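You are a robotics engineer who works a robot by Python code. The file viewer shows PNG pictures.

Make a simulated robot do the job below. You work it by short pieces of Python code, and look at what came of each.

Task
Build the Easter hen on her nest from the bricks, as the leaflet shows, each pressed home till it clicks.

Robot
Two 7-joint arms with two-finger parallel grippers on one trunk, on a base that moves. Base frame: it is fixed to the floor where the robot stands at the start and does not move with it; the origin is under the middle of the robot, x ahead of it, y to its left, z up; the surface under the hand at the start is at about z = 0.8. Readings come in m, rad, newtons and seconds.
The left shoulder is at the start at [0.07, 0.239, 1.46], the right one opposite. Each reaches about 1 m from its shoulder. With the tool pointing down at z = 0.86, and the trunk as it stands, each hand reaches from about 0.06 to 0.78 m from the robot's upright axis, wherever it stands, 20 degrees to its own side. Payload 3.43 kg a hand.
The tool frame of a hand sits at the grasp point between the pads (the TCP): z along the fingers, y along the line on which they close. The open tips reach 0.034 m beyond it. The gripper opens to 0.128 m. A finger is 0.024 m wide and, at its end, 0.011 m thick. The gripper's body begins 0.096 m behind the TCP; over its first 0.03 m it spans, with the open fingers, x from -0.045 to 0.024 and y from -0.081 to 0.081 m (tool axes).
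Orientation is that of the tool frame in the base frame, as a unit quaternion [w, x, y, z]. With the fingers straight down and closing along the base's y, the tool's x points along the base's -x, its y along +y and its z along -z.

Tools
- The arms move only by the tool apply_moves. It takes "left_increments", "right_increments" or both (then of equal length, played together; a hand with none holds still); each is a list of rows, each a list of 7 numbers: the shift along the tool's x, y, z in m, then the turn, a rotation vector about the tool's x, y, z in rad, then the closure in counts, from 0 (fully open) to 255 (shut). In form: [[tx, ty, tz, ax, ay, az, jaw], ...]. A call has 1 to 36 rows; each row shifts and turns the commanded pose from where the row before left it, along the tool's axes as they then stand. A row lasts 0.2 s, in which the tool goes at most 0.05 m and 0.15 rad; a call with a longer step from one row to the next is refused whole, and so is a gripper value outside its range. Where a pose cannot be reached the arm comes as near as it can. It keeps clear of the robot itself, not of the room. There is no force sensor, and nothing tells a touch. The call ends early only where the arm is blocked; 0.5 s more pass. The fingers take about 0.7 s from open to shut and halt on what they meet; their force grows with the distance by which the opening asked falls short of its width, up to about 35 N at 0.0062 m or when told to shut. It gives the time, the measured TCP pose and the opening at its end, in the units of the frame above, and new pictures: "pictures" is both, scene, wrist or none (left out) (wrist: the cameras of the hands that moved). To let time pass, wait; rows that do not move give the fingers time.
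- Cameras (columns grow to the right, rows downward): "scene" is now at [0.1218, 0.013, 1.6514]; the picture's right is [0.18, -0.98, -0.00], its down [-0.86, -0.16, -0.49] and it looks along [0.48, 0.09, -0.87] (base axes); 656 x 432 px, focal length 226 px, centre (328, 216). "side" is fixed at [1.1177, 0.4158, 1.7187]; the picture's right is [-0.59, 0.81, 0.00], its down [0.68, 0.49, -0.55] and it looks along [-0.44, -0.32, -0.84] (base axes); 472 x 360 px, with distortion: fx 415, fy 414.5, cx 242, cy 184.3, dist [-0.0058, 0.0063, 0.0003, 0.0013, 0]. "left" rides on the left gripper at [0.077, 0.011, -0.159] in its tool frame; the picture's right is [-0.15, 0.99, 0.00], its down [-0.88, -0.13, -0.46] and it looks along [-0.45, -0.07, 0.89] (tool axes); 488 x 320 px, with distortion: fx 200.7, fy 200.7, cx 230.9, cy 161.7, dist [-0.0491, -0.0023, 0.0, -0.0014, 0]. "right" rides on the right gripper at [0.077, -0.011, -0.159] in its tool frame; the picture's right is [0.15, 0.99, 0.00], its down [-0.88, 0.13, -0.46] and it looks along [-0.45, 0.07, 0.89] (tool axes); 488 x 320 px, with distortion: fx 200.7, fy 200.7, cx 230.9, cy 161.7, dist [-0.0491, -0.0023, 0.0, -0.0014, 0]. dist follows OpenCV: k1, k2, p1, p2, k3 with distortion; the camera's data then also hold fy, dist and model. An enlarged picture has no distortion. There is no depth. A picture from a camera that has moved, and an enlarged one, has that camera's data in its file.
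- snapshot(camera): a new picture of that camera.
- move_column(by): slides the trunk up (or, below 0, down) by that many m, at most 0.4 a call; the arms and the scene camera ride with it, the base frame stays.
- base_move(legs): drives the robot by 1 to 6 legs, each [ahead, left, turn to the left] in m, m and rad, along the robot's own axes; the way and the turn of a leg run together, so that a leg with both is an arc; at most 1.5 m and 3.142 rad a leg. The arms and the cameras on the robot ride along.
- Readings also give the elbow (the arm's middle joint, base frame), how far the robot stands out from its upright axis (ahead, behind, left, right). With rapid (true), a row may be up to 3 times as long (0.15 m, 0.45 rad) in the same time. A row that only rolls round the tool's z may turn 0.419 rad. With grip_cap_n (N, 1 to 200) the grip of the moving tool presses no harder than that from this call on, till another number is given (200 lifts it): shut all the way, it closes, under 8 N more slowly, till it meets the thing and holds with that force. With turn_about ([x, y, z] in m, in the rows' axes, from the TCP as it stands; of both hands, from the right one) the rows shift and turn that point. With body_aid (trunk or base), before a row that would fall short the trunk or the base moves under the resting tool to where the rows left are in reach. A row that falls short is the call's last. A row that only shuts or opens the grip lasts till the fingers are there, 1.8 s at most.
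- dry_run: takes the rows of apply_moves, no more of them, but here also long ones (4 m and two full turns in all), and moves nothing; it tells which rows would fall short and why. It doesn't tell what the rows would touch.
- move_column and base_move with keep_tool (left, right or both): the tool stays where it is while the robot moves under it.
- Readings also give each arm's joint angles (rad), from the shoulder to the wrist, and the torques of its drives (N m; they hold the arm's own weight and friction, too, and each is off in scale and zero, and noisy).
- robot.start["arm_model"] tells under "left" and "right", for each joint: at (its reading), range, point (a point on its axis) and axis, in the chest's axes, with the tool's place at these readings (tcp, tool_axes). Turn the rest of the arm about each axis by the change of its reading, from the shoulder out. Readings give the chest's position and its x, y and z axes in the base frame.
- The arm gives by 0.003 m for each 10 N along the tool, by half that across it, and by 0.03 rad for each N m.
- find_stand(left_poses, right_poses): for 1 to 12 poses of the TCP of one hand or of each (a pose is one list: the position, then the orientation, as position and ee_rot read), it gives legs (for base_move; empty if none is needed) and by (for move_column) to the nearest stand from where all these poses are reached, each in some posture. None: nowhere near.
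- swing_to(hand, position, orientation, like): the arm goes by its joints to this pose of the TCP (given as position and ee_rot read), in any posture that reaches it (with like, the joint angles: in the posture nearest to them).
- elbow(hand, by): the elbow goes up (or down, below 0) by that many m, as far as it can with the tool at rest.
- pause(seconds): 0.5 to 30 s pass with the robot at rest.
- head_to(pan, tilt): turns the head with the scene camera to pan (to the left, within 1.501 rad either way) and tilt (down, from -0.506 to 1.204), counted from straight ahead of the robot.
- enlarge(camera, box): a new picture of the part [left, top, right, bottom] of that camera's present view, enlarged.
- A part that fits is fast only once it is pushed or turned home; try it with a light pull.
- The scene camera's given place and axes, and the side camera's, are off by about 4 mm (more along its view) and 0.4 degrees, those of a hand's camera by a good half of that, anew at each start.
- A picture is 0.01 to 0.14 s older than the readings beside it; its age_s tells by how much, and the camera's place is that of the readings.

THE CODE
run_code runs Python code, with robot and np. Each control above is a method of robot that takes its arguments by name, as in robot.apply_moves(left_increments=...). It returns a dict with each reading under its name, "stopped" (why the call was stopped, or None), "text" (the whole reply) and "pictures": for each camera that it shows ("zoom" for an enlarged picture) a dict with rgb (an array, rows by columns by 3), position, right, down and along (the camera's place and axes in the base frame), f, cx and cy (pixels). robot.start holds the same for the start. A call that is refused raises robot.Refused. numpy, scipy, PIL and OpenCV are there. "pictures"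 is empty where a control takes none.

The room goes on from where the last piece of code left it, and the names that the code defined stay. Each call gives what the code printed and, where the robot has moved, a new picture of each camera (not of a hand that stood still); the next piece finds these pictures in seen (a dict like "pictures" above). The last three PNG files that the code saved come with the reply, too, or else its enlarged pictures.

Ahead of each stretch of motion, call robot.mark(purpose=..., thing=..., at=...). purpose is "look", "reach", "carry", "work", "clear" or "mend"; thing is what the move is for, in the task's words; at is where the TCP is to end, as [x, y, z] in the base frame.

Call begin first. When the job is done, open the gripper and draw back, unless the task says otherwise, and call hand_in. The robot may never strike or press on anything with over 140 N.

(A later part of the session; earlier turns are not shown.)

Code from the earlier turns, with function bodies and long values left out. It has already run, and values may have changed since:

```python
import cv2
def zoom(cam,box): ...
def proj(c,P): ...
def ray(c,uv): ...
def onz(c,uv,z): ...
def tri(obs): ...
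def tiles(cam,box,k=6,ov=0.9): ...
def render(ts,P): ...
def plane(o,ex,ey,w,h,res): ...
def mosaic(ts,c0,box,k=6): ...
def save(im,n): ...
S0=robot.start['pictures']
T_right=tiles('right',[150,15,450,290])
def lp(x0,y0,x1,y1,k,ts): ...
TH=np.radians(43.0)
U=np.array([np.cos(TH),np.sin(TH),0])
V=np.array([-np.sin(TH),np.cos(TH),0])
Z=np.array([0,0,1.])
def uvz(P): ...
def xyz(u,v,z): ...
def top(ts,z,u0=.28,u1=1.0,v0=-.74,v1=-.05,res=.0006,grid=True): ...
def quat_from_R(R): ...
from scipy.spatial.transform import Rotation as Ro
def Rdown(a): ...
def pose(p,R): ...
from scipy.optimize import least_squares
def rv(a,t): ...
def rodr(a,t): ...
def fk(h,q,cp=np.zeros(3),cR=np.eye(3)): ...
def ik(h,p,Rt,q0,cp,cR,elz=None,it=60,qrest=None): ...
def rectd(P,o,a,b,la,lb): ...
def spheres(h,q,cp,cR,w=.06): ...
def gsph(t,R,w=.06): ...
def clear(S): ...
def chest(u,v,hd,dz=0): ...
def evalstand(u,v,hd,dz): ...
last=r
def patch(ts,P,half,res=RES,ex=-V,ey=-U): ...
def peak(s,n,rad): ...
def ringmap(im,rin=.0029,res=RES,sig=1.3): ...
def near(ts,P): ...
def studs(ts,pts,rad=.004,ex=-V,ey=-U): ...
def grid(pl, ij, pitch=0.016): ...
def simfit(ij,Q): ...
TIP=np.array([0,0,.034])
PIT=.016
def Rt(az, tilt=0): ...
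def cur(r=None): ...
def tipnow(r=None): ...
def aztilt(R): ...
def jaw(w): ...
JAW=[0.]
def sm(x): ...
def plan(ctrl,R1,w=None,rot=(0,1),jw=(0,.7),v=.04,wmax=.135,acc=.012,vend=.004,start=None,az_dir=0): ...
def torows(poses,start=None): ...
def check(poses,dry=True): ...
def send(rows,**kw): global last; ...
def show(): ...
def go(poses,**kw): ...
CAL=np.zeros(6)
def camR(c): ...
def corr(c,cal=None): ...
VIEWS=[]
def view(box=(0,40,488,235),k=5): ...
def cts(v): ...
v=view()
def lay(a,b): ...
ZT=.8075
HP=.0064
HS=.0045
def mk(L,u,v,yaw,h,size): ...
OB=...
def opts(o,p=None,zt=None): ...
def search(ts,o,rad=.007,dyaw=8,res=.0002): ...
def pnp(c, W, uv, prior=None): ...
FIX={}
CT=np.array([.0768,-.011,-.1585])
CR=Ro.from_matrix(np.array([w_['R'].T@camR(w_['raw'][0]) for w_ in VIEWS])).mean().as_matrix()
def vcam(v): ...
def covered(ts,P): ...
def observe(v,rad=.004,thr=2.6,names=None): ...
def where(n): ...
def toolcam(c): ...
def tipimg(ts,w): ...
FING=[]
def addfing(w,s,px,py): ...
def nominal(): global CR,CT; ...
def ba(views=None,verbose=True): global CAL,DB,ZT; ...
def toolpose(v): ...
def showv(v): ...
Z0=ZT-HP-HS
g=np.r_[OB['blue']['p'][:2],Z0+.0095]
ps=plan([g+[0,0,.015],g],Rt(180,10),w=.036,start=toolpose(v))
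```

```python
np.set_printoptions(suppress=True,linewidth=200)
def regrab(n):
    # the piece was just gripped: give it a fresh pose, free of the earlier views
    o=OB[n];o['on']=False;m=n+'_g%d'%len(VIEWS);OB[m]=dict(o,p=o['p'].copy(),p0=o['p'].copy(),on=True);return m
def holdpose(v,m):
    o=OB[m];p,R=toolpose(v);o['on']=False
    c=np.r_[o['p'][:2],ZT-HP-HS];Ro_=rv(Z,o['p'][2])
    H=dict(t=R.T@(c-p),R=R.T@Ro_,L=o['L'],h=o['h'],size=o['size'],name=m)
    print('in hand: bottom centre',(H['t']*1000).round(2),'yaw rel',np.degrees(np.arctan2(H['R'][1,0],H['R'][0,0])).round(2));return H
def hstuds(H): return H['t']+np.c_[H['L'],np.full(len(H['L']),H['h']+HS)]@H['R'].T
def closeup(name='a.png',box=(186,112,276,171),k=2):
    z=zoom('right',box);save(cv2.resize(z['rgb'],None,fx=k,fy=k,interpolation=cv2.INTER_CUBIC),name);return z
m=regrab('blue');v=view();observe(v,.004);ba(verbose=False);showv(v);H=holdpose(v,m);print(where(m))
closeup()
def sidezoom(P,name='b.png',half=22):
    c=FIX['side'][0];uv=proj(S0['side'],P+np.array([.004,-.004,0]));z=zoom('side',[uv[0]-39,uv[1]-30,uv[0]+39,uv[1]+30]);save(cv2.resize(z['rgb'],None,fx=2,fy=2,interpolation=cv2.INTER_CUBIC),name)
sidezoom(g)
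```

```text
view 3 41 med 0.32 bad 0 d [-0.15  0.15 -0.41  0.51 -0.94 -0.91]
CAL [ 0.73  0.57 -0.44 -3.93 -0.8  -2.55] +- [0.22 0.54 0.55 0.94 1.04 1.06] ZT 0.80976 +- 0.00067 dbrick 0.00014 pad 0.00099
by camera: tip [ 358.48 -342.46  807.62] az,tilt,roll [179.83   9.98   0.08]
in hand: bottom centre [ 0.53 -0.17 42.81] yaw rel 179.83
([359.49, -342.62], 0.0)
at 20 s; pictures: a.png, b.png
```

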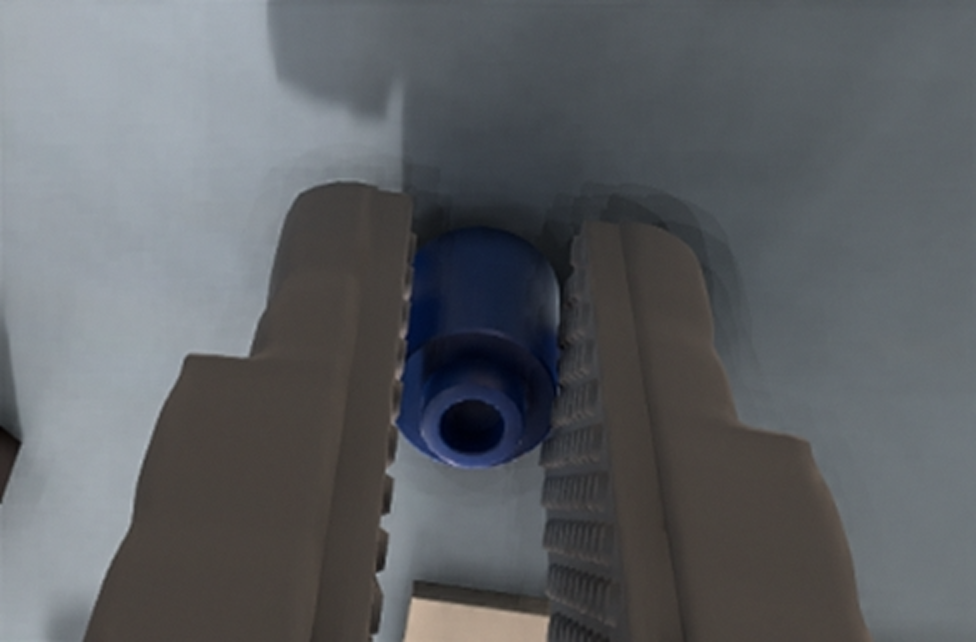

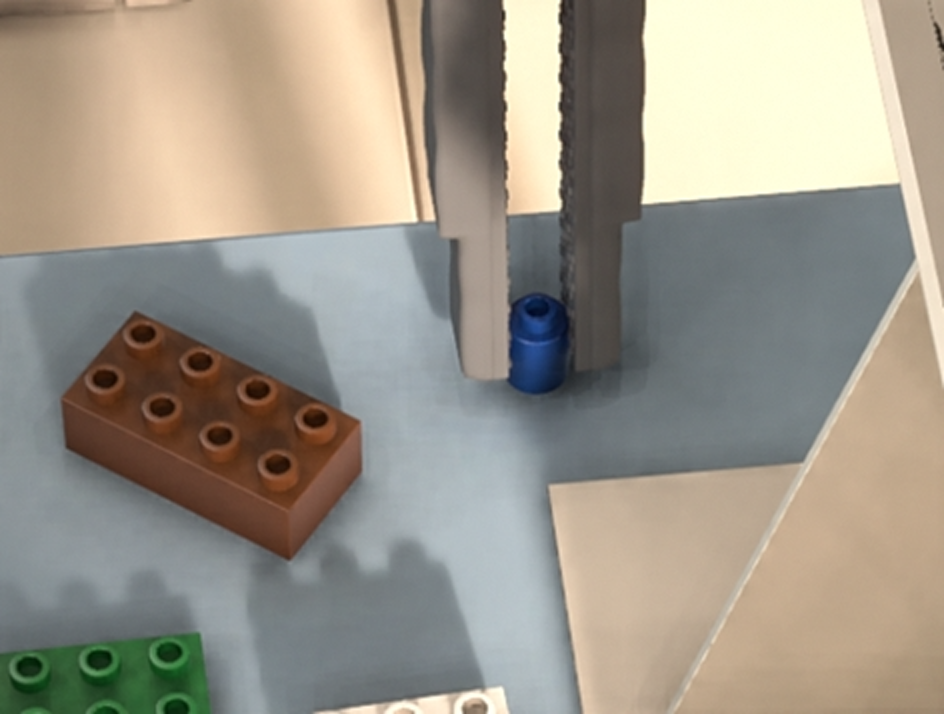

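```python
def slot(ic,jc,level,yaw=0):
    # centre of the seat; level = height of the seat above the plate's top
    p=OB['plate']['p'];c=grid([p[0],p[1],ZT-HS+level,p[2]],[ic,jc]);return c,rv(Z,p[2]+np.radians(yaw))
def toolfor(H,S,up=0):
    R=S[1]@H['R'].T;p=S[0]+up*Z-R@H['t'];return p+R@TIP,R
def mark(purpose,thing,tip,R): robot.mark(purpose=purpose,thing=thing,at=[round(float(a),4) for a in tip-R@TIP])
SL=(8,0,0,45);S=slot(*SL);tp,R1=toolfor(H,S,HS+.004);print(aztilt(R1),uvz(tp))
st=toolpose(v);t0=st[0]+st[1]@TIP
ps=plan([t0+[0,0,.045],xyz(.375,-.41,.865),tp+[0,0,.045],tp],R1,rot=(.2,.85),start=st,v=.03);check(ps)
mark('carry','blue egg brick',tp,R1)
send(torows(ps,st));show()
v=view();observe(v,.004);ba(verbose=False);showv(v);print('wanted',(uvz(tp)*1000).round(2));closeup()
```

```text
(np.float64(225.15265908243578), np.float64(9.983610581182514), np.float64(0.07528911375181938)) [ 0.45440753 -0.43835846  0.82252168]
rows 11 clear {'hen': (0.024, 1, 38), 'mail': (0.266, 10, 27), 'wall': (0.199, 10, 51)} q [ 0.81  1.41 -1.92  1.77  1.3  -0.47 -1.09] elbow [ 0.26 -0.44  1.38]
every row is in reach
t 23.0 tip [ 455.35 -438.73  823.45] az,tilt,roll [225.28  10.3   -0.09] w 0.0145 elbow [ 0.25 -0.43  1.38] q [0.628, 1.422, -1.712, 1.778, 1.295, -0.487, -1.119] tq [4.74, 16.95, 4.59, 1.13, -0.07, 0.06, -0.03]
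 view 4 75 med 0.57 bad 0 d [ 0.59 -0.05  0.05  1.05  0.64 -0.95]
CAL [ 0.85  1.   -0.3  -3.36 -1.41 -1.97] +- [0.2  0.47 0.53 0.75 0.96 0.99] ZT 0.80987 +- 0.00065 dbrick 8e-05 pad 0.00096
by camera: tip [ 454.56 -438.71  823.07] az,tilt,roll [225.43  10.23  -0.13]
wanted [ 454.41 -438.36  822.52]
at 23 s; pictures: scene, right, side, a.png
```

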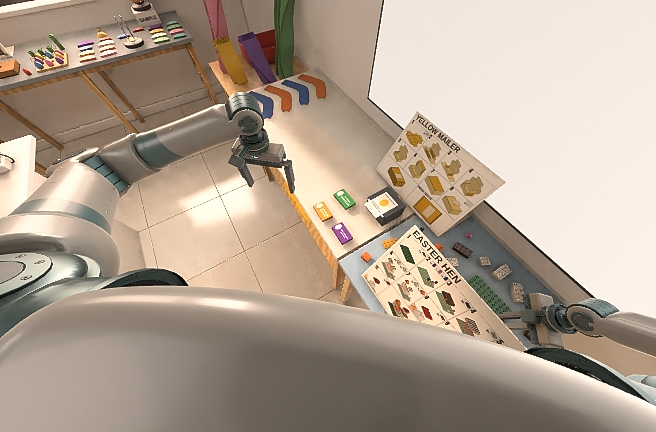

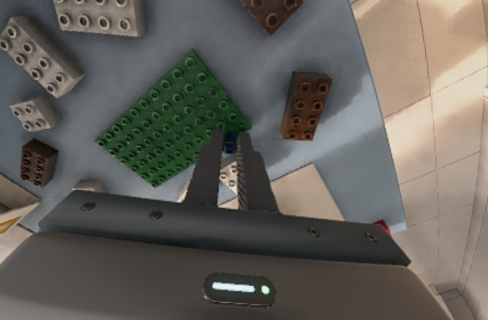

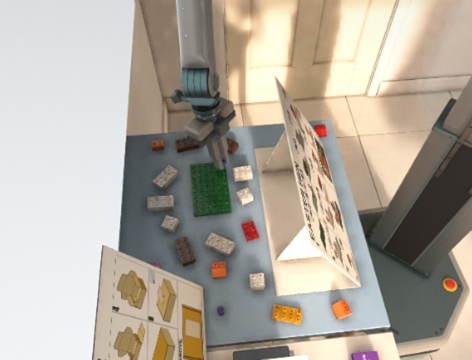

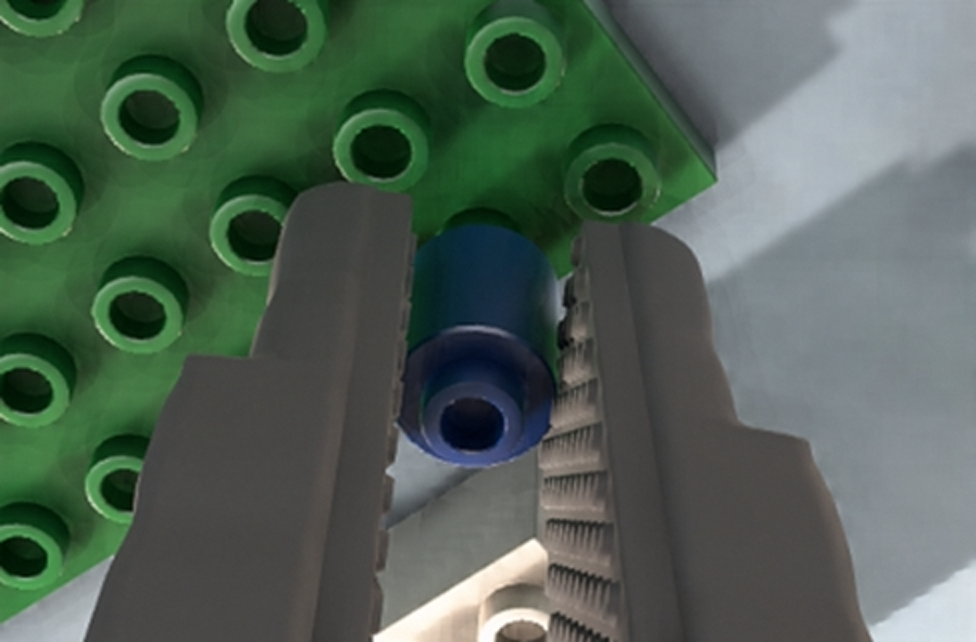

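```python
def reheld(v,H,update=True,rad=.0025):
    ts=[toolcam(c) for c in v['raw']];P=hstuds(H);Q,s=studs(ts,P,rad,ex=H['R'][:,0],ey=-H['R'][:,1]);ok=s>2.0
    d=(Q-P)@H['R'];print('held studs shift',(d[:,:2]*1000).round(2).tolist(),s.round(1))
    if update and ok.any():
        L=H['L'][ok];dd=d[ok,:2];a=0
        if ok.sum()>1:
            Lc=L-L.mean(0);dc=dd-dd.mean(0);a=(Lc[:,0]*dc[:,1]-Lc[:,1]*dc[:,0]).sum()/(Lc**2).sum()
        t=dd.mean(0)-a*np.array([-L.mean(0)[1],L.mean(0)[0]])
        H['t']=H['t']+H['R']@np.r_[t,0];H['R']=H['R']@rv(Z,a)
def offset(v,H,SL):
    p,R=toolpose(v);S=slot(*SL);c=p+R@H['t'];d=uvz(c-S[0])*1000;a=np.degrees(Ro.from_matrix(R@H['R']@S[1].T).as_rotvec())
    print('piece - seat (u,v,z mm)',d.round(2),'turn about u,v,z',uvz(a).round(2));return d
def line(st,tips,R,j=None):
    return torows([(t-R@TIP,R,JAW[0] if j is None else j) for t in tips],st)
def look(H=None,SL=None,rad=.003,box=(60,40,420,235),upd=False,pic=True):
    v=view(box);observe(v,rad);ba(VIEWS[-7:] if False else keyviews(),verbose=False);showv(v)
    if H is not None: reheld(v,H,upd);offset(v,H,SL)
    if pic:closeup()
    return v
def keyviews(): return [w_ for w_ in VIEWS[:-1] if w_.get('key',True)]+[VIEWS[-1]]
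reheld(v,H);offset(v,H,SL)
tp,R1=toolfor(H,slot(*SL));st=toolpose(v)
mark('work','blue egg brick',tp,R1)
send(line(st,[tp+Z*h for h in(.0065,.004,.0015,-.001,-.003,-.004)],R1));show()
v=look(H,SL);v['key']=False
```

```text
held studs shift [[0.18, 0.05]] [3.8]
piece - seat (u,v,z mm) [-0.05  0.1   8.94] turn about u,v,z [ 0.03 -0.32  0.34]
t 24.4 tip [ 454.09 -438.08  815.  ] az,tilt,roll [224.67   9.81   0.28] w 0.0145 elbow [ 0.26 -0.43  1.37] q [0.62, 1.401, -1.712, 1.758, 1.279, -0.485, -1.093] tq [2.87, 14.2, 2.74, 0.51, -0.01, 0.03, -0.07]
 view 5 65 med 0.9 bad 3 d [ 0.19  0.41 -1.04  1.78  2.08  2.86]
CAL [ 0.94  1.34 -0.44 -2.57 -1.12 -1.23] +- [0.19 0.44 0.53 0.68 0.92 0.97] ZT 0.80991 +- 0.00064 dbrick 1e-05 pad 0.00096
by camera: tip [ 454.75 -438.51  814.33] az,tilt,roll [224.83   9.68   0.34]
held studs shift [[0.08, 0.08]] [3.9]
piece - seat (u,v,z mm) [-0.01  0.05  0.15] turn about u,v,z [-0.03  0.4  -0.27]
at 24 s; pictures: scene, right, side, a.png
```

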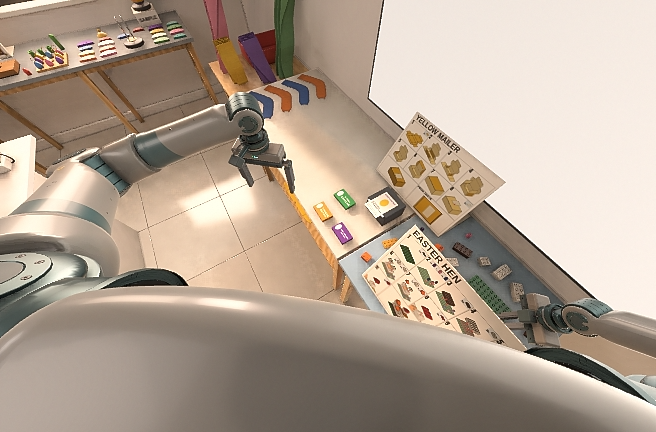

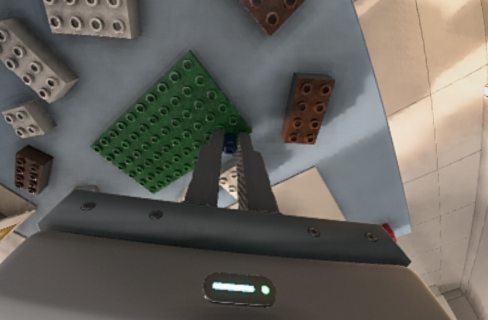

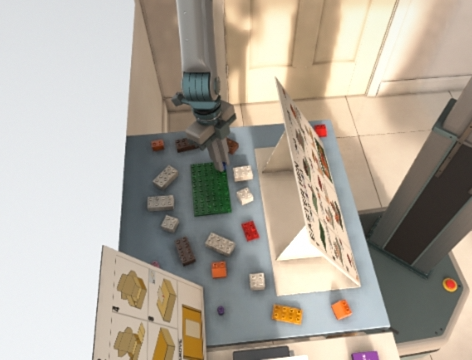

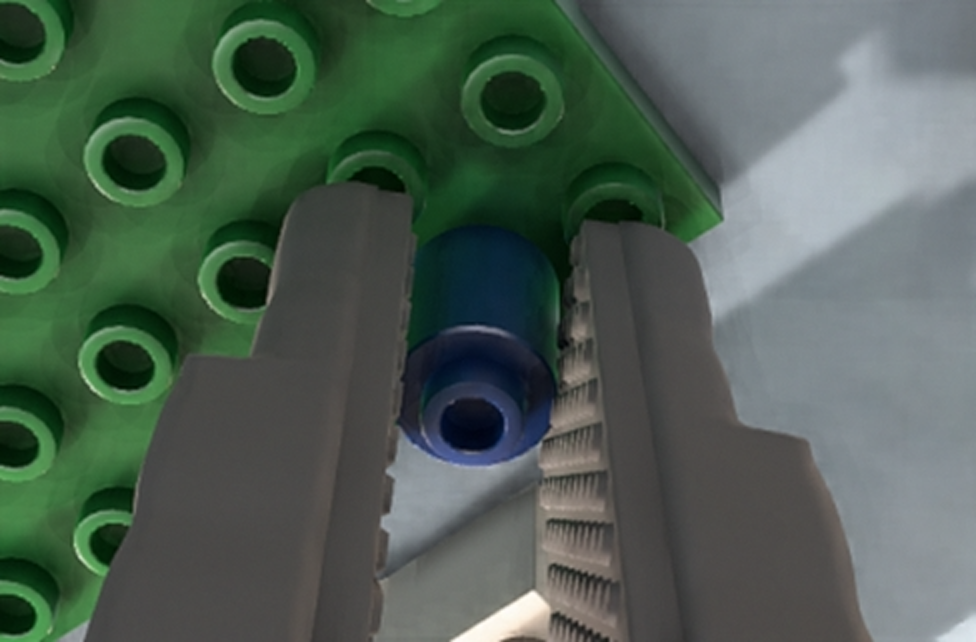

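```python
def up(hs,j=None):
    p,R=cur();return [[*map(float,R.T@(Z*h)),0,0,0,JAW[0] if j is None else j] for h in hs]
mark('work','blue egg brick',tp+Z*.002,R1)
send(up([.003,.002,.001]));show()
v=view((60,40,420,235));v['key']=False;observe(v,.003)
def split(v):
    # camera pose from the loose pieces alone, and from the plate alone
    out={}
    for key,sel in(('loose',lambda n:n!='plate' and not OB[n].get('built')),('plate',lambda n:n=='plate' or OB[n].get('built'))):
        ob=[o for o in v['obs'] if sel(o[0])]
        if len(ob)<4:continue
        W=np.array([opts(OB[o[0]])[o[1]] for o in ob]);c=corr(v['raw'][0]);uv=np.array([o[2:4] for o in ob])*c['f']+[c['cx'],c['cy']]
        x=pnp(c,W,uv,np.r_[[.003]*3,[.02]*3]);c2=corr(c,x);t=toolcam({});R=camR(c2)@camR(t).T;p=c2['position']-R@t['position']
        out[key]=(p,R);print(key,len(ob),'tip',(uvz(p+R@TIP)*1000).round(2),np.round(aztilt(R),2),'med px',np.median(np.linalg.norm(proj(c2,W)-uv,axis=1)).round(2))
    return out
split(VIEWS[-2]);split(v);reheld(v,H,False);closeup()
```

```text
t 25.4 tip [ 453.28 -437.04  816.48] az,tilt,roll [224.84   9.65   0.43] w 0.0145 elbow [ 0.25 -0.43  1.37] q [0.621, 1.407, -1.71, 1.766, 1.271, -0.492, -1.084] tq [5.81, 17.86, 5.06, 1.75, 0.11, -0.04, -0.11]
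loose 11 tip [ 454.64 -438.18  814.02] [224.8    9.78   0.03] med px 0.21
plate 54 tip [ 454.89 -438.47  814.19] [224.8    9.73   0.37] med px 0.19
loose 11 tip [ 454.13 -437.82  815.25] [224.84   9.73   0.21] med px 0.23
plate 54 tip [ 454.9  -438.46  814.15] [224.83   9.77   0.36] med px 0.2
held studs shift [[0.08, 0.09]] [4.]
at 25 s; pictures: scene, side, a.png
```

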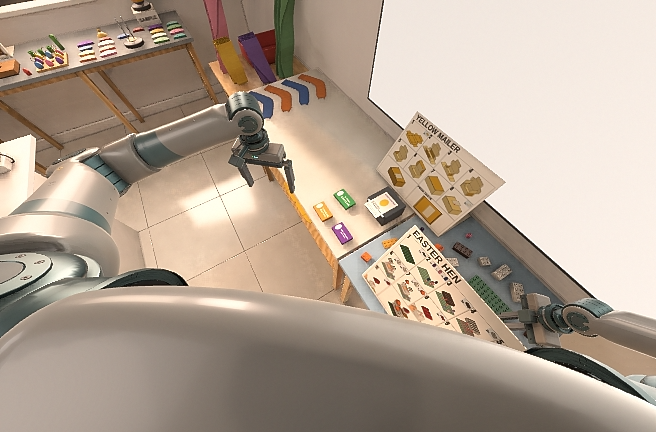

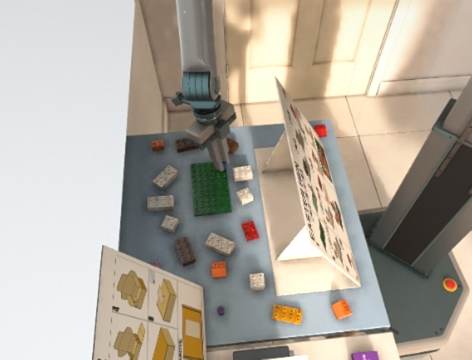

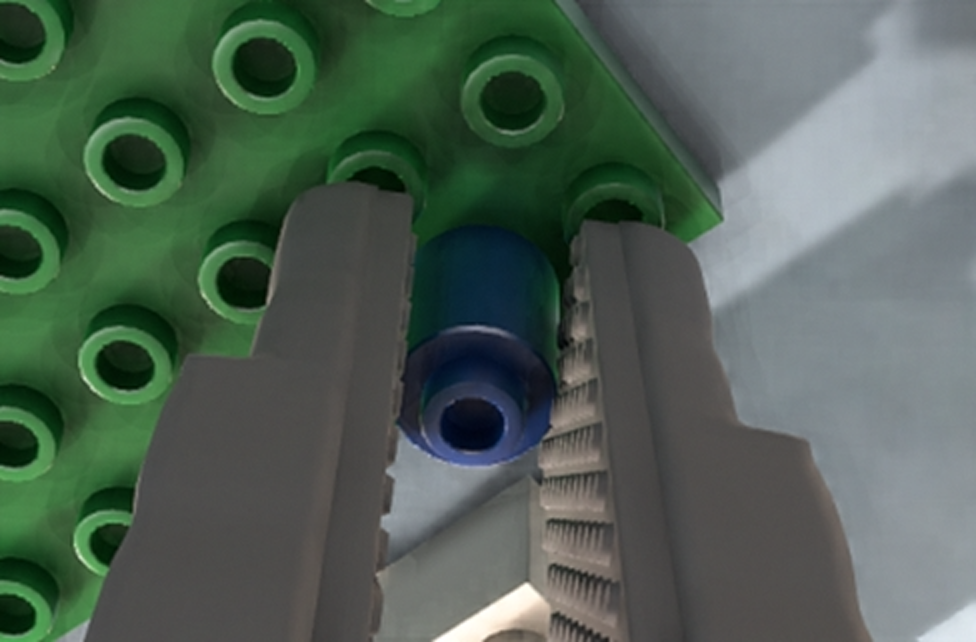

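```python
for o in OB.values(): o['hz']=np.full(len(o['L']),o['h']-HP);o['vis']=np.ones(len(o['L']),bool)
def opts(o,p=None,zt=None):
    p=o['p'] if p is None else p;zt=ZT if zt is None else zt;c,s=np.cos(p[2]),np.sin(p[2]);L=o['L']
    return np.c_[p[0]+c*L[:,0]-s*L[:,1],p[1]+s*L[:,0]+c*L[:,1],zt+o['hz']]
EP=[0]
def epoch():
    # the plate may have been moved: earlier views keep their own copy of it
    EP[0]+=1;n='plate%d'%EP[0];o=OB['plate'];OB[n]={k:(a.copy() if hasattr(a,'copy') else a) for k,a in o.items()};OB[n]['on']=False;o['p0']=o['p'].copy()
    for w_ in VIEWS:w_['obs']=[((n,)+a[1:]) if a[0]=='plate' else a for a in w_['obs']]
BUILT=[]
def built(H,SL):
    o=OB['plate'];ic,jc,lev,yaw=SL;c=-np.array([ic-4.5,jc-2.5])*PIT;R2=rv(Z,np.radians(yaw))[:2,:2];L=c+H['L']@R2.T
    loc=(o['L']-c)@R2;cov=(np.abs(loc[:,0])<H['size'][0]*PIT/2)&(np.abs(loc[:,1])<H['size'][1]*PIT/2)
    o['vis']=np.r_[o['vis']&~cov,np.ones(len(L),bool)];o['L']=np.vstack([o['L'],L]);o['hz']=np.r_[o['hz'],np.full(len(L),lev+H['h'])]
    BUILT.append((H['name'],SL,H['size'],H['h']))
def ba(views=None,verbose=False,fixcal=False):
    global CAL,ZT
    nominal()
    views=[v for v in (views or keyviews()) if v['obs']];names=sorted({o[0] for v in views for o in v['obs']});ni={n:i for i,n in enumerate(names)}
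    ob=[(k,)+o for k,v in enumerate(views) for o in v['obs']];vi=np.array([o[0] for o in ob]);oi=np.array([ni[o[1]] for o in ob])
    L=np.array([OB[o[1]]['L'][o[2]] for o in ob]);hz=np.array([OB[o[1]]['hz'][o[2]] for o in ob]);xy=np.array([o[3:5] for o in ob])
    RV=np.array([camR(v['raw'][0]) for v in views]);PV=np.array([v['raw'][0]['position'] for v in views])
    no=len(names);x0=np.r_[CAL,ZT,0,.0009,np.concatenate([OB[n]['p'] for n in names]),np.concatenate([v.get('d',np.zeros(6)) for v in views])]
    P0=np.array([OB[n]['p0'] for n in names]);F=np.array(FING)
    def f(x,parts=False):
        cal=x[:6];op=x[9:9+3*no].reshape(-1,3);vd=x[9+3*no:].reshape(-1,6);k=cal+vd
        Rc=RV@Ro.from_rotvec(k[:,3:]).as_matrix();Pc=PV+np.einsum('nij,nj->ni',RV,k[:,:3])
        o=op[oi];c,s=np.cos(o[:,2]),np.sin(o[:,2]);W=np.c_[o[:,0]+c*L[:,0]-s*L[:,1],o[:,1]+s*L[:,0]+c*L[:,1],x[6]+hz*(1+x[7])]
        X=np.einsum('ni,nij->nj',W-Pc[vi],Rc[vi]);E=(X[:,:2]/X[:,2:]-xy)/.0004
        if parts:return E
        nrm=np.linalg.norm(E,axis=1,keepdims=True)+1e-9;E=E*np.sqrt(np.log1p(nrm**2/2)*2)/nrm
        W=np.c_[np.full(len(F),.012),F[:,1]*(F[:,0]/2+x[8]),np.full(len(F),.034)];X=(W-CT-CR@cal[:3])@(CR@Ro.from_rotvec(cal[3:]).as_matrix());ef=(X[:,:2]/X[:,2:]-F[:,2:])
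        ef=np.r_[ef[:,0]/.0006,(ef[:,1]-ef[:,1].mean())/.0006,ef[:,1].mean()/.003]
        return np.r_[E.ravel(),ef,cal/np.r_[[.0025]*3,[.0045]*3],(vd/np.r_[[.0005]*3,[.0015]*3]).ravel(),((op-P0)/[.01,.01,.2]).ravel(),x[7]/.005]
    s=least_squares(f,x0,x_scale=1e-3,max_nfev=12);x=s.x;CAL=x[:6].copy();ZT=x[6]
    for n,p in zip(names,x[9:9+3*no].reshape(-1,3)):OB[n]['p']=p.copy();OB[n]['seen']=True
    E=np.linalg.norm(f(x,True),axis=1)
    for k,(v,d) in enumerate(zip(views,x[9+3*no:].reshape(-1,6))):
        v['d']=d.copy();v['err']=E[vi==k]
        if verbose or v is views[-1]:print(' view',v['id'],len(v['err']),'plate',sum(o[0]=='plate' for o in v['obs']),'med',np.median(v['err']).round(2),'bad',(v['err']>3).sum(),'d',(d*1000).round(2))
    print(' CAL',(CAL*1000).round(2),'ZT',round(ZT,5),'hscale',x[7].round(4),'plate',where('plate'))
VIEWS[-1]['obs']=[];VIEWS[-2]['obs']=[]
epoch();built(H,SL);ba()
for n,o in OB.items():
    if not o.get('seen') and o['on']:o['p'][:2]+=(.0032*U-.0003*V)[:2];o['p0']=o['p'].copy()
print({n:where(n) for n,o in OB.items() if o['on']})
def grasp(n,az,tilt=0,h=.009,off=(0,0)):
    o=OB[n];c=np.r_[o['p'][:2],ZT-HP-HS+h]+rv(Z,o['p'][2])@np.r_[off,0]
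    if len(o['L'])>1: y=np.degrees(o['p'][2]-TH);az=y+90*np.round((az-y)/90)
    return c,Rt(az,tilt)
g,Rg=grasp('purple',90,0,.0085);st=toolpose(VIEWS[-1]);st=cur();t0=tipnow()-Z*.0015
rel=up([-.0015])+up([0],jaw(.024));JAW[0]=jaw(.024);st=(st[0]-Z*.0015,st[1])
ps=plan([t0+Z*.06,t0+Z*.07+.05*U-.04*V,g+Z*.09-.06*U+.01*V,g+Z*.075,g+Z*.035],Rg,w=.04,rot=(.1,.9),jw=(.15,.5),start=st);check(ps,False)
```

```text
view 4 75 plate 0 med 0.59 bad 0 d [ 0.54  0.01  0.13  0.87  0.44 -1.13]
 CAL [ 1.05  1.05 -0.44 -3.4  -1.49 -1.56] ZT 0.81003 hscale 0.0037 plate ([511.81, -477.56], 0.27)
{'plate': ([515.01, -477.86], 0.27), 'purple': ([836.6, -480.1], 0.0), 'pink': ([714.0, -621.9], 0.0), 'brA': ([377.3, -421.93], 50.88), 'brB': ([362.9, -529.72], 99.47), 'brC': ([685.4, -551.3], 16.0), 'wA': ([470.24, -591.73], -43.18), 'wB': ([547.23, -606.25], 87.27), 'wC': ([679.2, -466.7], 57.5), 'oA': ([351.56, -612.37], 7.46), 'oB': ([742.6, -475.5], 178.0), 'oC': ([866.4, -218.5], 102.0), 'reds': ([362.71, -149.76], 179.61), 'w23': ([481.57, -387.82], 92.79), 'w22A': ([556.8, -391.1], 19.5), 'w22B': ([608.6, -584.5], -26.5), 'w22C': ([780.0, -393.1], -3.0), 'redp': ([651.4, -390.9], 11.5), 'yel': ([860.2, -336.7], 72.0)}
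rows 24 clear {'hen': (0.067, 18, 51), 'mail': (0.034, 23, 66), 'wall': (0.178, 6, 40)} q [ 0.83  0.68 -1.31  1.42  1.04 -1.27  1.56] elbow [ 0.52 -0.45  1.23]
at 25 s; pictures: none, as the robot has not moved
```

```python
OB['plate']['p'][:2]=xyz(.5113,-.4772,0)[:2];OB['plate']['p0']=OB['plate']['p'].copy();OB['plate']['seen']=True
mark('clear','blue egg brick',t0+Z*.04,st[1]);send(rel)
mark('reach','purple egg brick',g,Rg);send(torows(ps,st));show()
v=look(box=(0,40,488,235),rad=.004,pic=False);print(where('purple'))
save(top(vcam(v),ZT-HP-HS,.72,.92,-.58,-.30,.0003),'a.png');sidezoom(slot(8,1,0)[0])
```

```text
t 31.3 tip [ 836.95 -479.26  842.2 ] az,tilt,roll [90.08 -0.15  0.06] w 0.0396 elbow [ 0.52 -0.45  1.23] q [0.829, 0.7, -1.309, 1.45, 1.04, -1.272, 1.573] tq [18.42, 7.2, 7.87, 3.53, -0.14, 0.0, 0.01]
 view 7 44 plate 12 med 0.55 bad 2 d [-0.14  0.41  0.04  0.47  0.93 -0.74]
 CAL [ 1.01  1.   -0.54 -3.24 -1.27 -1.76] ZT 0.81003 hscale 0.0004 plate ([510.99, -477.07], 0.25)
by camera: tip [ 837.29 -480.73  843.31] az,tilt,roll [90.04 -0.18  0.1 ]
([836.6, -480.1], 0.0)
at 31 s; pictures: scene, right, side, a.png, b.png
```

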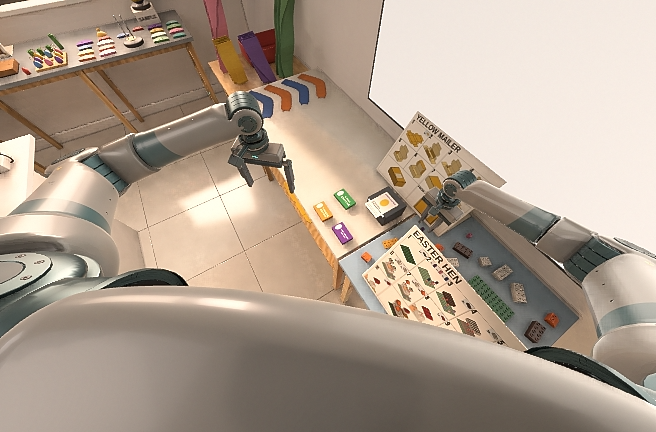

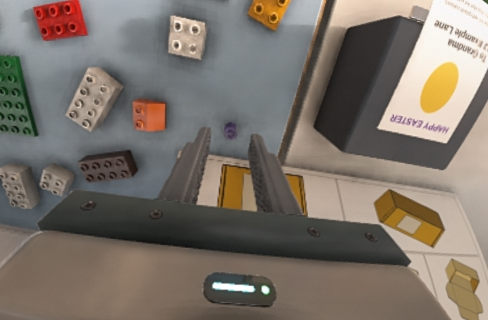

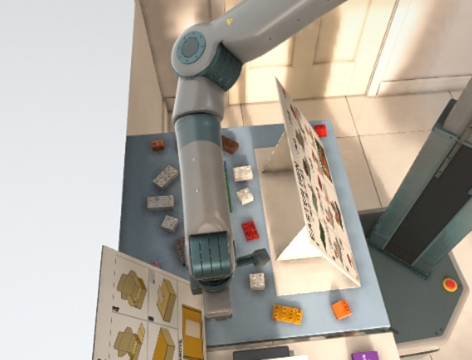

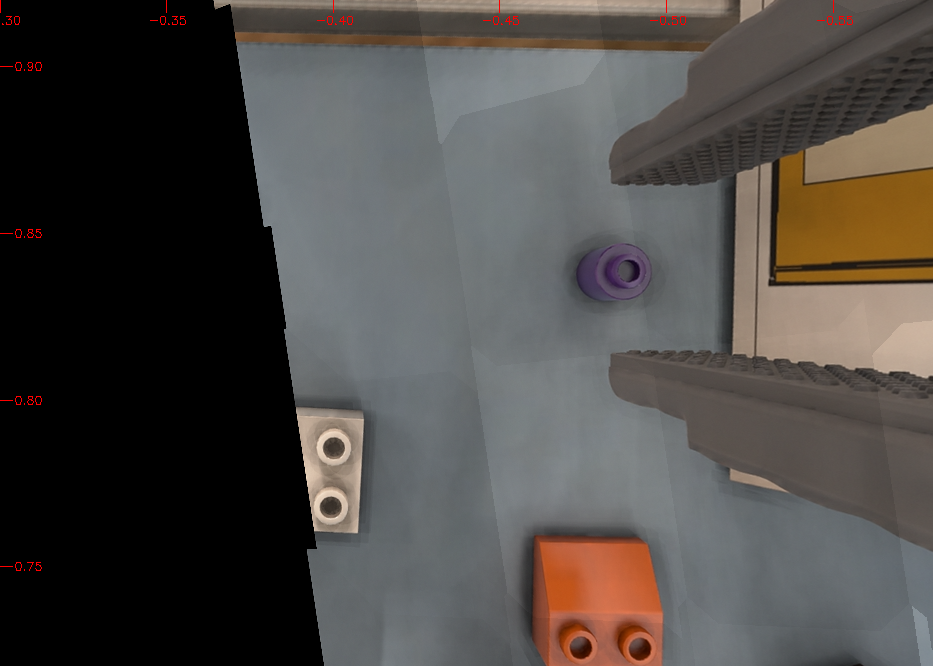

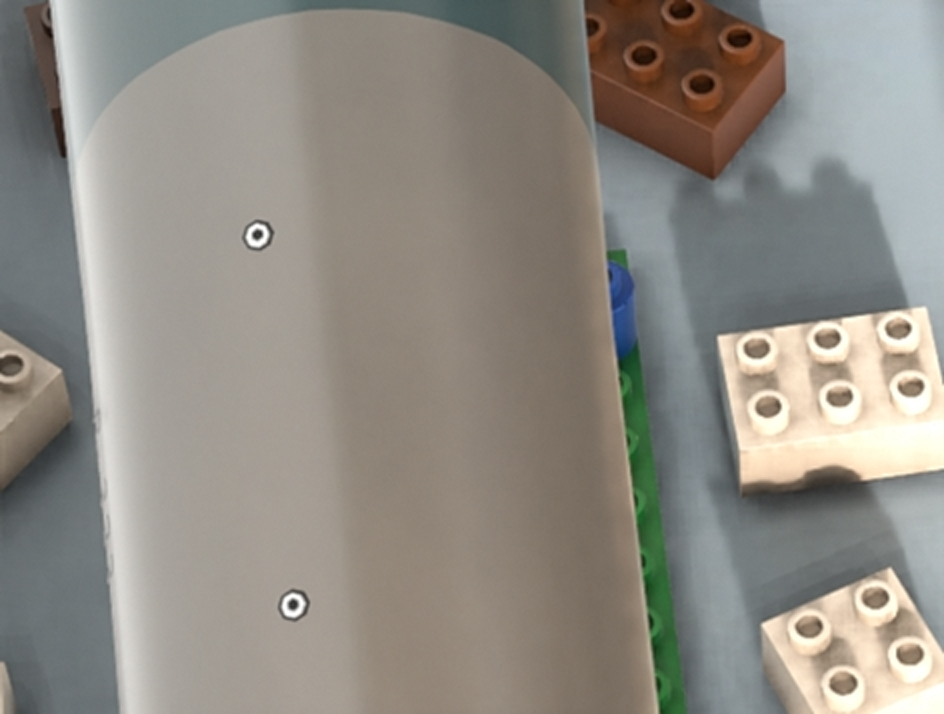

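```python
def force_obs(v,n,rad=.004,thr=1.2):
    ts=vcam(v);c=ts[0];Q,s=studs(ts,opts(OB[n]),rad);print(n,s.round(1),(uvz(Q-opts(OB[n]))[:,:2]*1000).round(1).tolist())
    v['obs']=[o for o in v['obs'] if o[0]!=n]
    for i,(q,s_) in enumerate(zip(Q,s)):
        if s_>thr:d=camR(c).T@(q-c['position']);v['obs'].append((n,i,d[0]/d[2],d[1]/d[2],float(s_)))
force_obs(v,'purple');ba();print(where('purple'))
def pick(n,az,tilt=0,h=.009,off=(0,0),w=None,thing=None,v=None):
    global H
    v=v or VIEWS[-1];g,Rg=grasp(n,az,tilt,h,off);st=toolpose(v);t0=st[0]+st[1]@TIP
    ps=plan([np.r_[g[:2],(g[2]+t0[2])/2],g],Rg,w=w,start=st,v=.012,acc=.005,rot=(0,.6),vend=.003)
    mark('reach',thing,g,Rg);send(torows(ps,st)+[[0,0,0,0,0,0,255.]]);show();print('wanted',(uvz(g)*1000).round(2))
    m=regrab(n);v=view((60,40,420,235));v['key']=False;observe(v,.004);force_obs(v,m);ba();showv(v);H=holdpose(v,m);print(where(m));closeup();return v
assert np.linalg.norm(OB['purple']['p'][:2]-OB['purple']['p0'][:2])<.003
v=pick('purple',90,0,.0085,w=.032,thing='purple egg brick')
```

```text
purple [2.3] [[1.1, -0.2]]
 view 7 45 plate 12 med 0.26 bad 0 d [ 0.18  0.24 -0.14  0.52  0.94 -0.93]
 CAL [ 1.03  1.01 -0.43 -3.19 -1.34 -1.9 ] ZT 0.8099 hscale 0.0041 plate ([511.09, -476.9], 0.23)
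([837.97, -480.04], 0.0)
t 33.9 tip [ 836.84 -480.03  807.3 ] az,tilt,roll [90.08  0.2  -0.16] w 0.0142 elbow [ 0.53 -0.44  1.22] q [0.806, 0.66, -1.339, 1.358, 1.021, -1.204, 1.548] tq [18.31, 6.95, 7.94, 3.03, 0.03, -0.01, -0.07]
wanted [ 837.97 -480.04  807.5 ]
purple_g8 [1.8] [[-0.6, 0.2]]
 view 8 15 plate 0 med 0.27 bad 0 d [ 0.58  0.36  0.47  0.    0.88 -0.19]
 CAL [ 0.98  0.97 -0.44 -3.26 -1.26 -2.13] ZT 0.80995 hscale 0.0037 plate ([510.95, -476.84], 0.25)
by camera: tip [ 838.05 -480.02  807.74] az,tilt,roll [90.06  0.2  -0.06]
in hand: bottom centre [-0.06  0.04 42.69] yaw rel 90.06
([838.09, -480.1], 0.0)
at 34 s; pictures: scene, right, side, a.png
```

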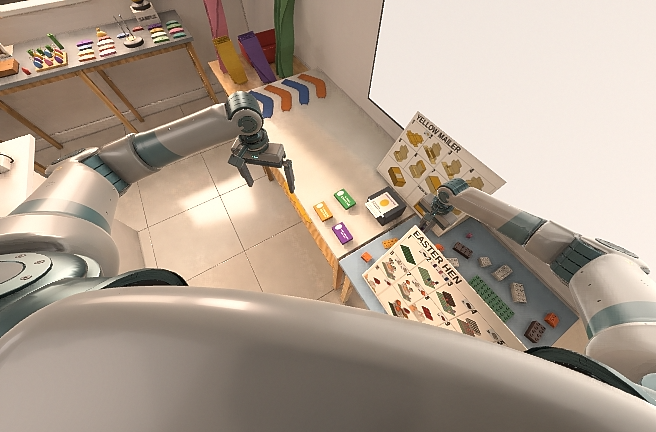

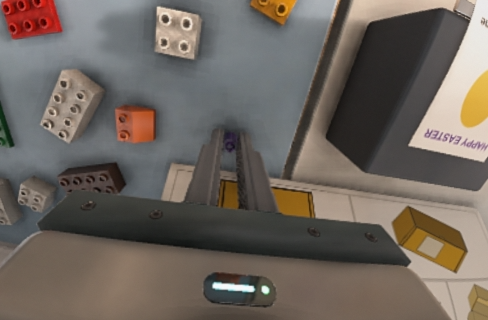

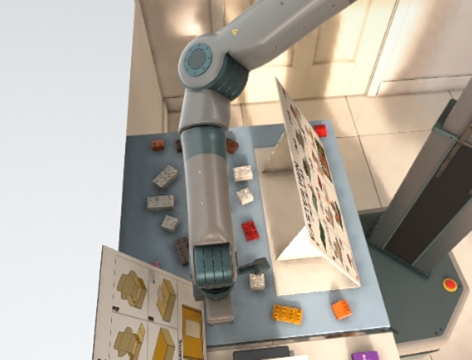

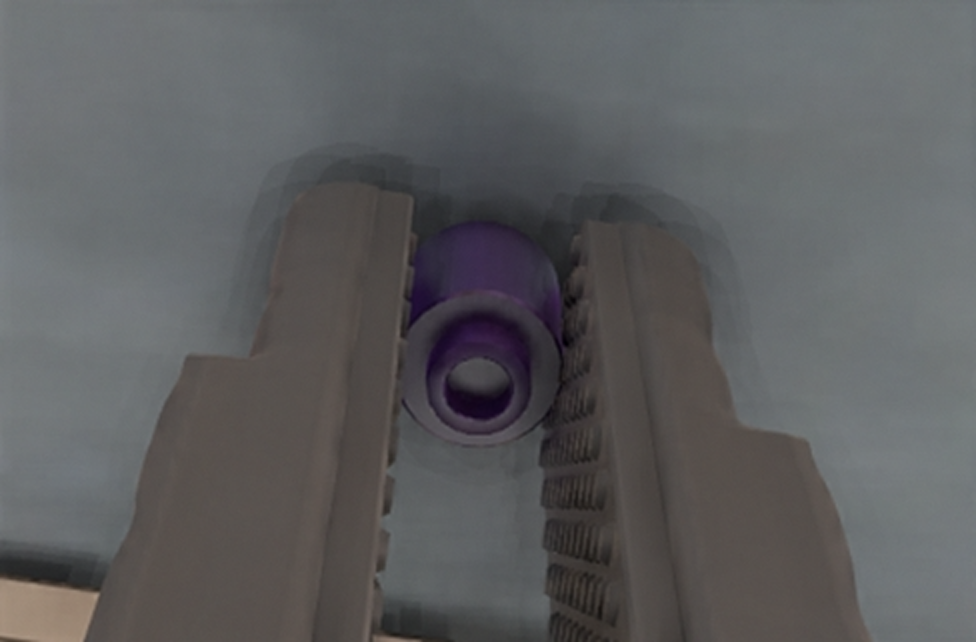

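```python
def circ(C,r,R=np.eye(3),n=24):
    a=np.linspace(0,2*np.pi,n,endpoint=False);return C+np.c_[r*np.cos(a),r*np.sin(a),0*a]@R.T
def overlay(v,H=None,box=(176,100,288,173),name='a.png',k=2):
    z=zoom('right',box);im=cv2.resize(z['rgb'],None,fx=k,fy=k,interpolation=cv2.INTER_CUBIC)
    def dots(c,P,col):
        for x,y in (proj(c,P)+.5)*k-.5:cv2.circle(im,(int(x*16),int(y*16)),18,col,-1,cv2.LINE_AA,4)
    c=corr(z,CAL+v['d']);o=OB['plate']
    for P in opts(o)[o['vis']]:
        if (P-c['position'])@c['along']>.05:dots(c,circ(P,.0029,n=10),(255,255,0))
    if H is not None:
        t=toolcam(z)
        for P in hstuds(H):dots(t,circ(P,.0029,H['R'],12),(0,255,255))
        if len(H['L'])==1: dots(t,circ(H['t'],.0078,H['R']),(0,255,255));dots(t,circ(H['t']+H['R'][:,2]*H['h'],.0078,H['R']),(0,255,255))
        else:
            a,b=np.array(H['size'])*PIT/2-.0001;e=np.linspace(-1,1,15);rim=np.vstack([np.c_[e*a,0*e+b],np.c_[e*a,0*e-b],np.c_[0*e+a,e*b],np.c_[0*e-a,e*b]])
            dots(t,H['t']+np.c_[rim,0*rim[:,0]]@H['R'].T,(0,255,255))
    save(im,name)
def carry(SL_,via,thing,rot=(.15,.85),hover=.004,az_dir=0,lift=.05,drop=.045,vel=.04,do=True):
    global SL,tp,R1,ps,st
    SL=SL_;tp,R1=toolfor(H,slot(*SL),HS+hover);st=toolpose(VIEWS[-1]);t0=st[0]+st[1]@TIP
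    ps=plan([t0+Z*lift]+via+[tp+Z*drop,tp+Z*.008,tp],R1,rot=rot,start=st,v=vel,az_dir=az_dir);check(ps,False);print('to',np.round(aztilt(R1),1),(uvz(tp)*1000).round(2));piececlear(ps)
    if do:return docarry(thing)
def docarry(thing):
    mark('carry',thing,tp,R1);send(torows(ps,st));show()
    v=look(H,SL,pic=False);v['key']=False;overlay(v,H);return v
def boxes():
    B=[]
    for n,o in OB.items():
        if o['on']:B.append((n,np.r_[o['p'][:2],ZT-HP-HS],rv(Z,o['p'][2]),np.array(o['size'])*PIT/2,o['h']+HS))
    for n,SL_,size,h in BUILT:
        c,R=slot(*SL_);B.append(('built '+n,c,R,np.array(size)*PIT/2,h+HS))
    return B
def boxd(P,b):
    X=(P-b[1])@b[2];d=np.c_[np.abs(X[:,:2])-b[3],np.maximum(X[:,2]-b[4],-X[:,2])];return np.linalg.norm(np.maximum(d,0),axis=1)+np.minimum(d.max(1),0)
def piececlear(ps,held=True,skip=()):
    out={};B=[b for b in boxes() if b[0] not in skip]
    dense=[]
    for a,b in zip(ps[:-1],ps[1:]):
        dr=Ro.from_matrix(a[1].T@b[1]).as_rotvec()
        for s in(0,.25,.5,.75):dense.append((a[0]+(b[0]-a[0])*s,a[1]@Ro.from_rotvec(dr*s).as_matrix(),a[2]+(b[2]-a[2])*s))
    dense.append(ps[-1])
    for m,(p,R,j) in enumerate(dense):
        w=last['right_width'] if held else .128*(1-j/255)
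        F=np.array([(x,s*(w/2+y),z) for x in(-.012,-.006,0,.006,.012) for s in(-1,1) for y,z in((0,.034),(.0055,.034),(.011,.034),(.011,.02),(0,.02),(.015,.004),(0,.004))]);sets={'fing':p+F@R.T}
        if held:
            a,b=np.array(H['size'])*PIT/2;G=np.array([(x,y,0) for x in np.linspace(-a,a,7) for y in np.linspace(-b,b,5)]);sets['piece']=p+(H['t']+G@H['R'].T)@R.T
        for k,P in sets.items():
            for b in B:
                d=boxd(P,b).min()
                if d<.012 and d<out.get((k,b[0]),(9,))[0]/1000:out[(k,b[0])]=(round(float(d)*1000,1),m/4)
    print('near (mm,row):',out)
overlay(v,H,name='b.png')
v=carry((8,5,0,0),[xyz(.78,-.48,.87)],'purple egg brick',lift=.055,drop=.055)
```

```text
rows 15 clear {'hen': (0.075, 2, 51), 'mail': (0.021, 0, 59), 'wall': (0.167, 12, 23)} q [ 0.48  1.36 -1.4   1.67  1.16 -0.72  1.3 ] elbow [ 0.26 -0.43  1.35]
to [90.3  0.2 -0.1] [ 455.09 -517.    822.64]
near (mm,row): {('piece', 'plate'): (4.0, 14.0)}
t 37.3 tip [ 455.01 -517.68  821.9 ] az,tilt,roll [90.08  0.15 -0.06] w 0.0142 elbow [ 0.25 -0.43  1.36] q [0.442, 1.367, -1.358, 1.684, 1.143, -0.721, 1.307] tq [6.07, 19.66, 5.96, 1.11, -0.15, -0.03, -0.04]
 view 9 82 plate 57 med 0.5 bad 0 d [ 0.66  0.26 -0.53 -0.7   0.69 -1.08]
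 CAL [ 1.06  1.   -0.54 -3.06 -1.36 -2.05] ZT 0.80986 hscale 0.0042 plate ([510.63, -477.02], 0.32)
by camera: tip [ 455.06 -517.85  821.02] az,tilt,roll [90.11  0.15 -0.06]
held studs shift [[-0.01, 0.03]] [2.2]
piece - seat (u,v,z mm) [ 0.23 -0.59  6.97] turn about u,v,z [ 0.05 -0.   -0.28]
at 37 s; pictures: scene, right, side, b.png, a.png
```

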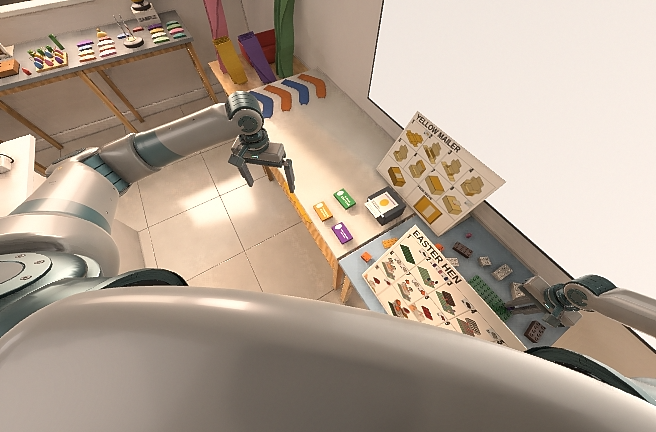

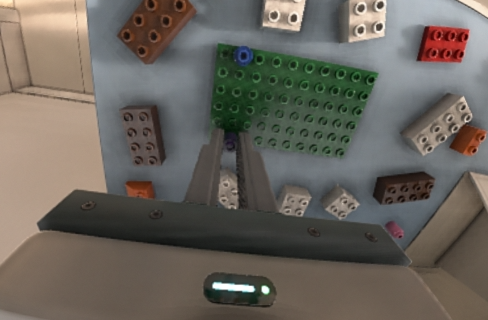

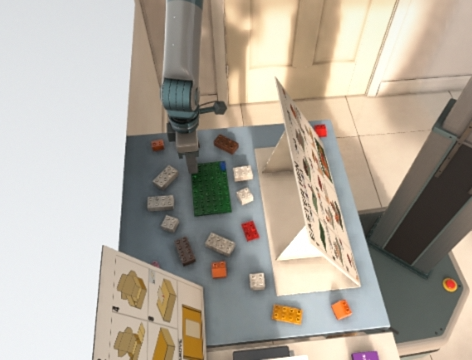

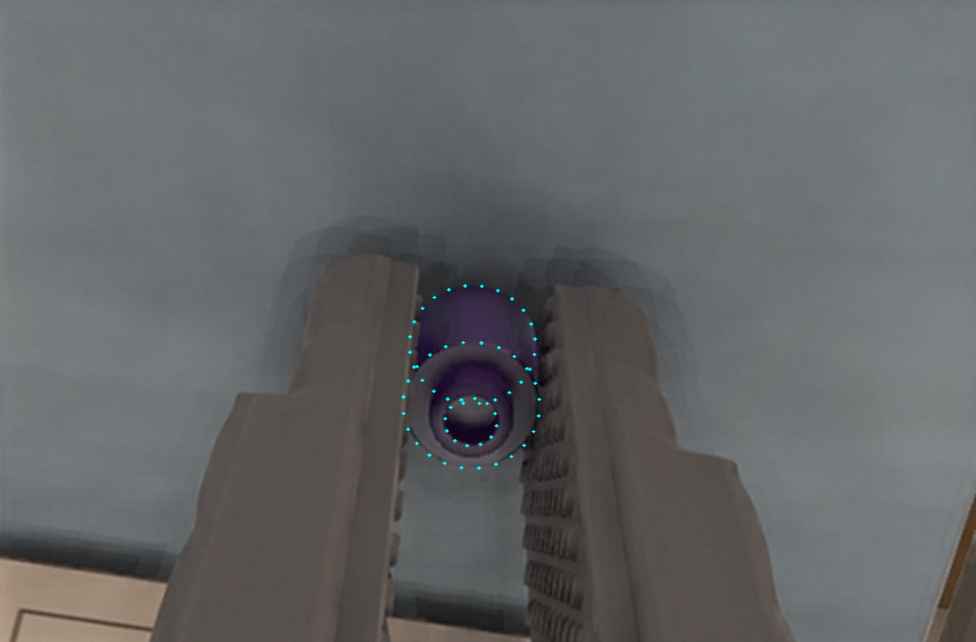

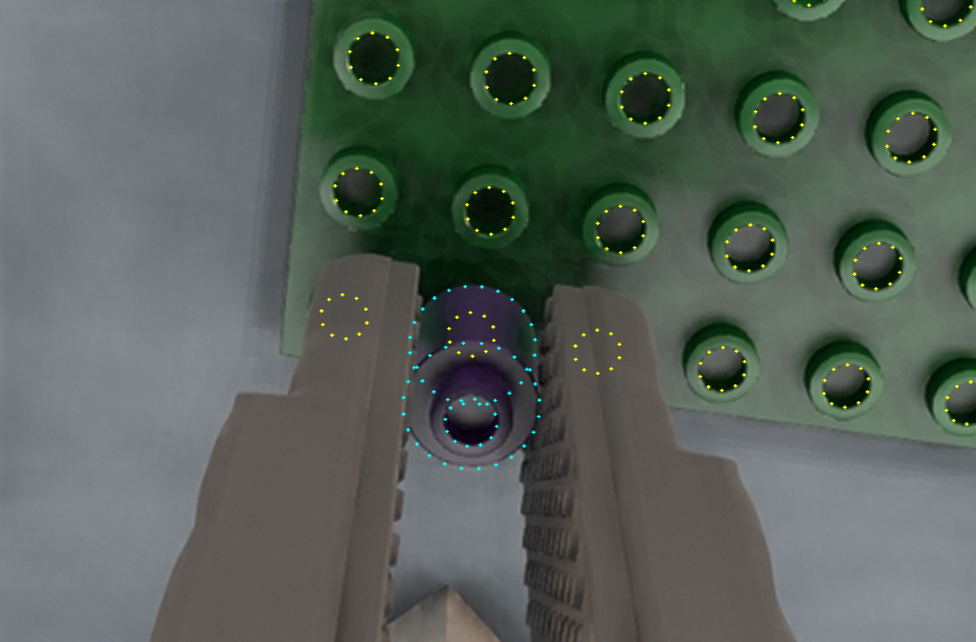

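```python
def relpose(v):
    # tool pose by the plate alone / by the loose pieces alone
    return split(v)
def press(thing,over=.004,n=3):
    global tp,R1,PRESS
    v=VIEWS[-1];tp,R1=toolfor(H,slot(*SL));st=toolpose(v);h0=(st[0]+st[1]@TIP-tp)[2]
    hs=[max(h0-.0015,.0055),.0035,.001]+list(-over*np.sin(np.linspace(0,np.pi/2,n+1)[1:]))
    # the arm is softer along the tool than across it: aim the give so that the force is vertical
    z=R1[:,2];C=.5*np.eye(3)+.5*np.outer(z,z);d=C@Z;d/=d[2]
    mark('work',thing,tp,R1);send(line(st,[tp+(Z*h if h>0 else d*h) for h in hs],R1));show();PRESS=dict(over=over,d=d)
    return pressed()
def pressed():
    v=view((60,40,420,235));v['key']=False;observe(v,.003);o=split(v);PRESS['o']=o;reheld(v,H,False)
    p,R=o['plate'];S=slot(*SL);d=uvz(p+R@H['t']-S[0])*1000;print('PRESSED piece - seat',d.round(2),'turn',uvz(np.degrees(Ro.from_matrix(R@H['R']@S[1].T).as_rotvec())).round(2));closeup();v['obs']=[];return d
def shift(ds,j=None):
    p,R=cur();return [[*map(float,R.T@d),0,0,0,JAW[0] if j is None else j] for d in ds]
def pull(thing,extra=.0018):
    mark('work',thing,tp+Z*extra,R1);o=PRESS['over'];d=PRESS['d']
    send(shift([d*o*.55,d*o*.45+Z*extra*.4,Z*extra*.6]));show()
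    v=view((60,40,420,235));v['key']=False;observe(v,.003);a=split(v);b=PRESS['o'];reheld(v,H,False);v['obs']=[]
    dz={k:((a[k][0]+a[k][1]@TIP-b[k][0]-b[k][1]@TIP)[2]*1000).round(2) for k in a if k in b};print('PULL: hand rose (mm) against',dz);PRESS['lift']=max(dz.get('loose',1.2),0)/1000;PRESS['dz']=dz
    return dz
d=press('purple egg brick')
if abs(d[2])<.6: pull('purple egg brick')
```

```text
t 38.6 tip [ 454.27 -517.98  813.1 ] az,tilt,roll [90.59  0.26 -0.02] w 0.0142 elbow [ 0.26 -0.43  1.35] q [0.489, 1.354, -1.422, 1.662, 1.15, -0.7, 1.299] tq [5.23, 16.07, 4.59, 0.26, -0.07, -0.09, -0.08]
loose 22 tip [ 453.95 -517.79  813.75] [90.57  0.1  -0.1 ] med px 0.12
plate 57 tip [ 454.88 -517.92  813.6 ] [90.77  0.14 -0.04] med px 0.17
held studs shift [[-0.02, 0.04]] [2.3]
PRESSED piece - seat [ 0.06 -0.66 -0.45] turn [ 0.06 -0.02  0.38]
t 40.2 tip [ 455.54 -515.89  815.9 ] az,tilt,roll [90.59  0.26 -0.02] w 0.0142 elbow [ 0.26 -0.43  1.35] q [0.489, 1.36, -1.421, 1.674, 1.143, -0.705, 1.307] tq [7.24, 18.71, 6.42, 1.19, -0.1, -0.13, -0.03]
loose 16 tip [ 454.05 -517.29  815.77] [90.63  0.09 -0.03] med px 0.2
plate 57 tip [ 454.88 -517.95  813.27] [90.81  0.09  0.23] med px 0.29
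held studs shift [[-0.02, 0.04]] [2.3]
PULL: hand rose (mm) against {'loose': np.float64(2.02), 'plate': np.float64(-0.33)}
at 40 s; pictures: scene, right, side, a.png
```

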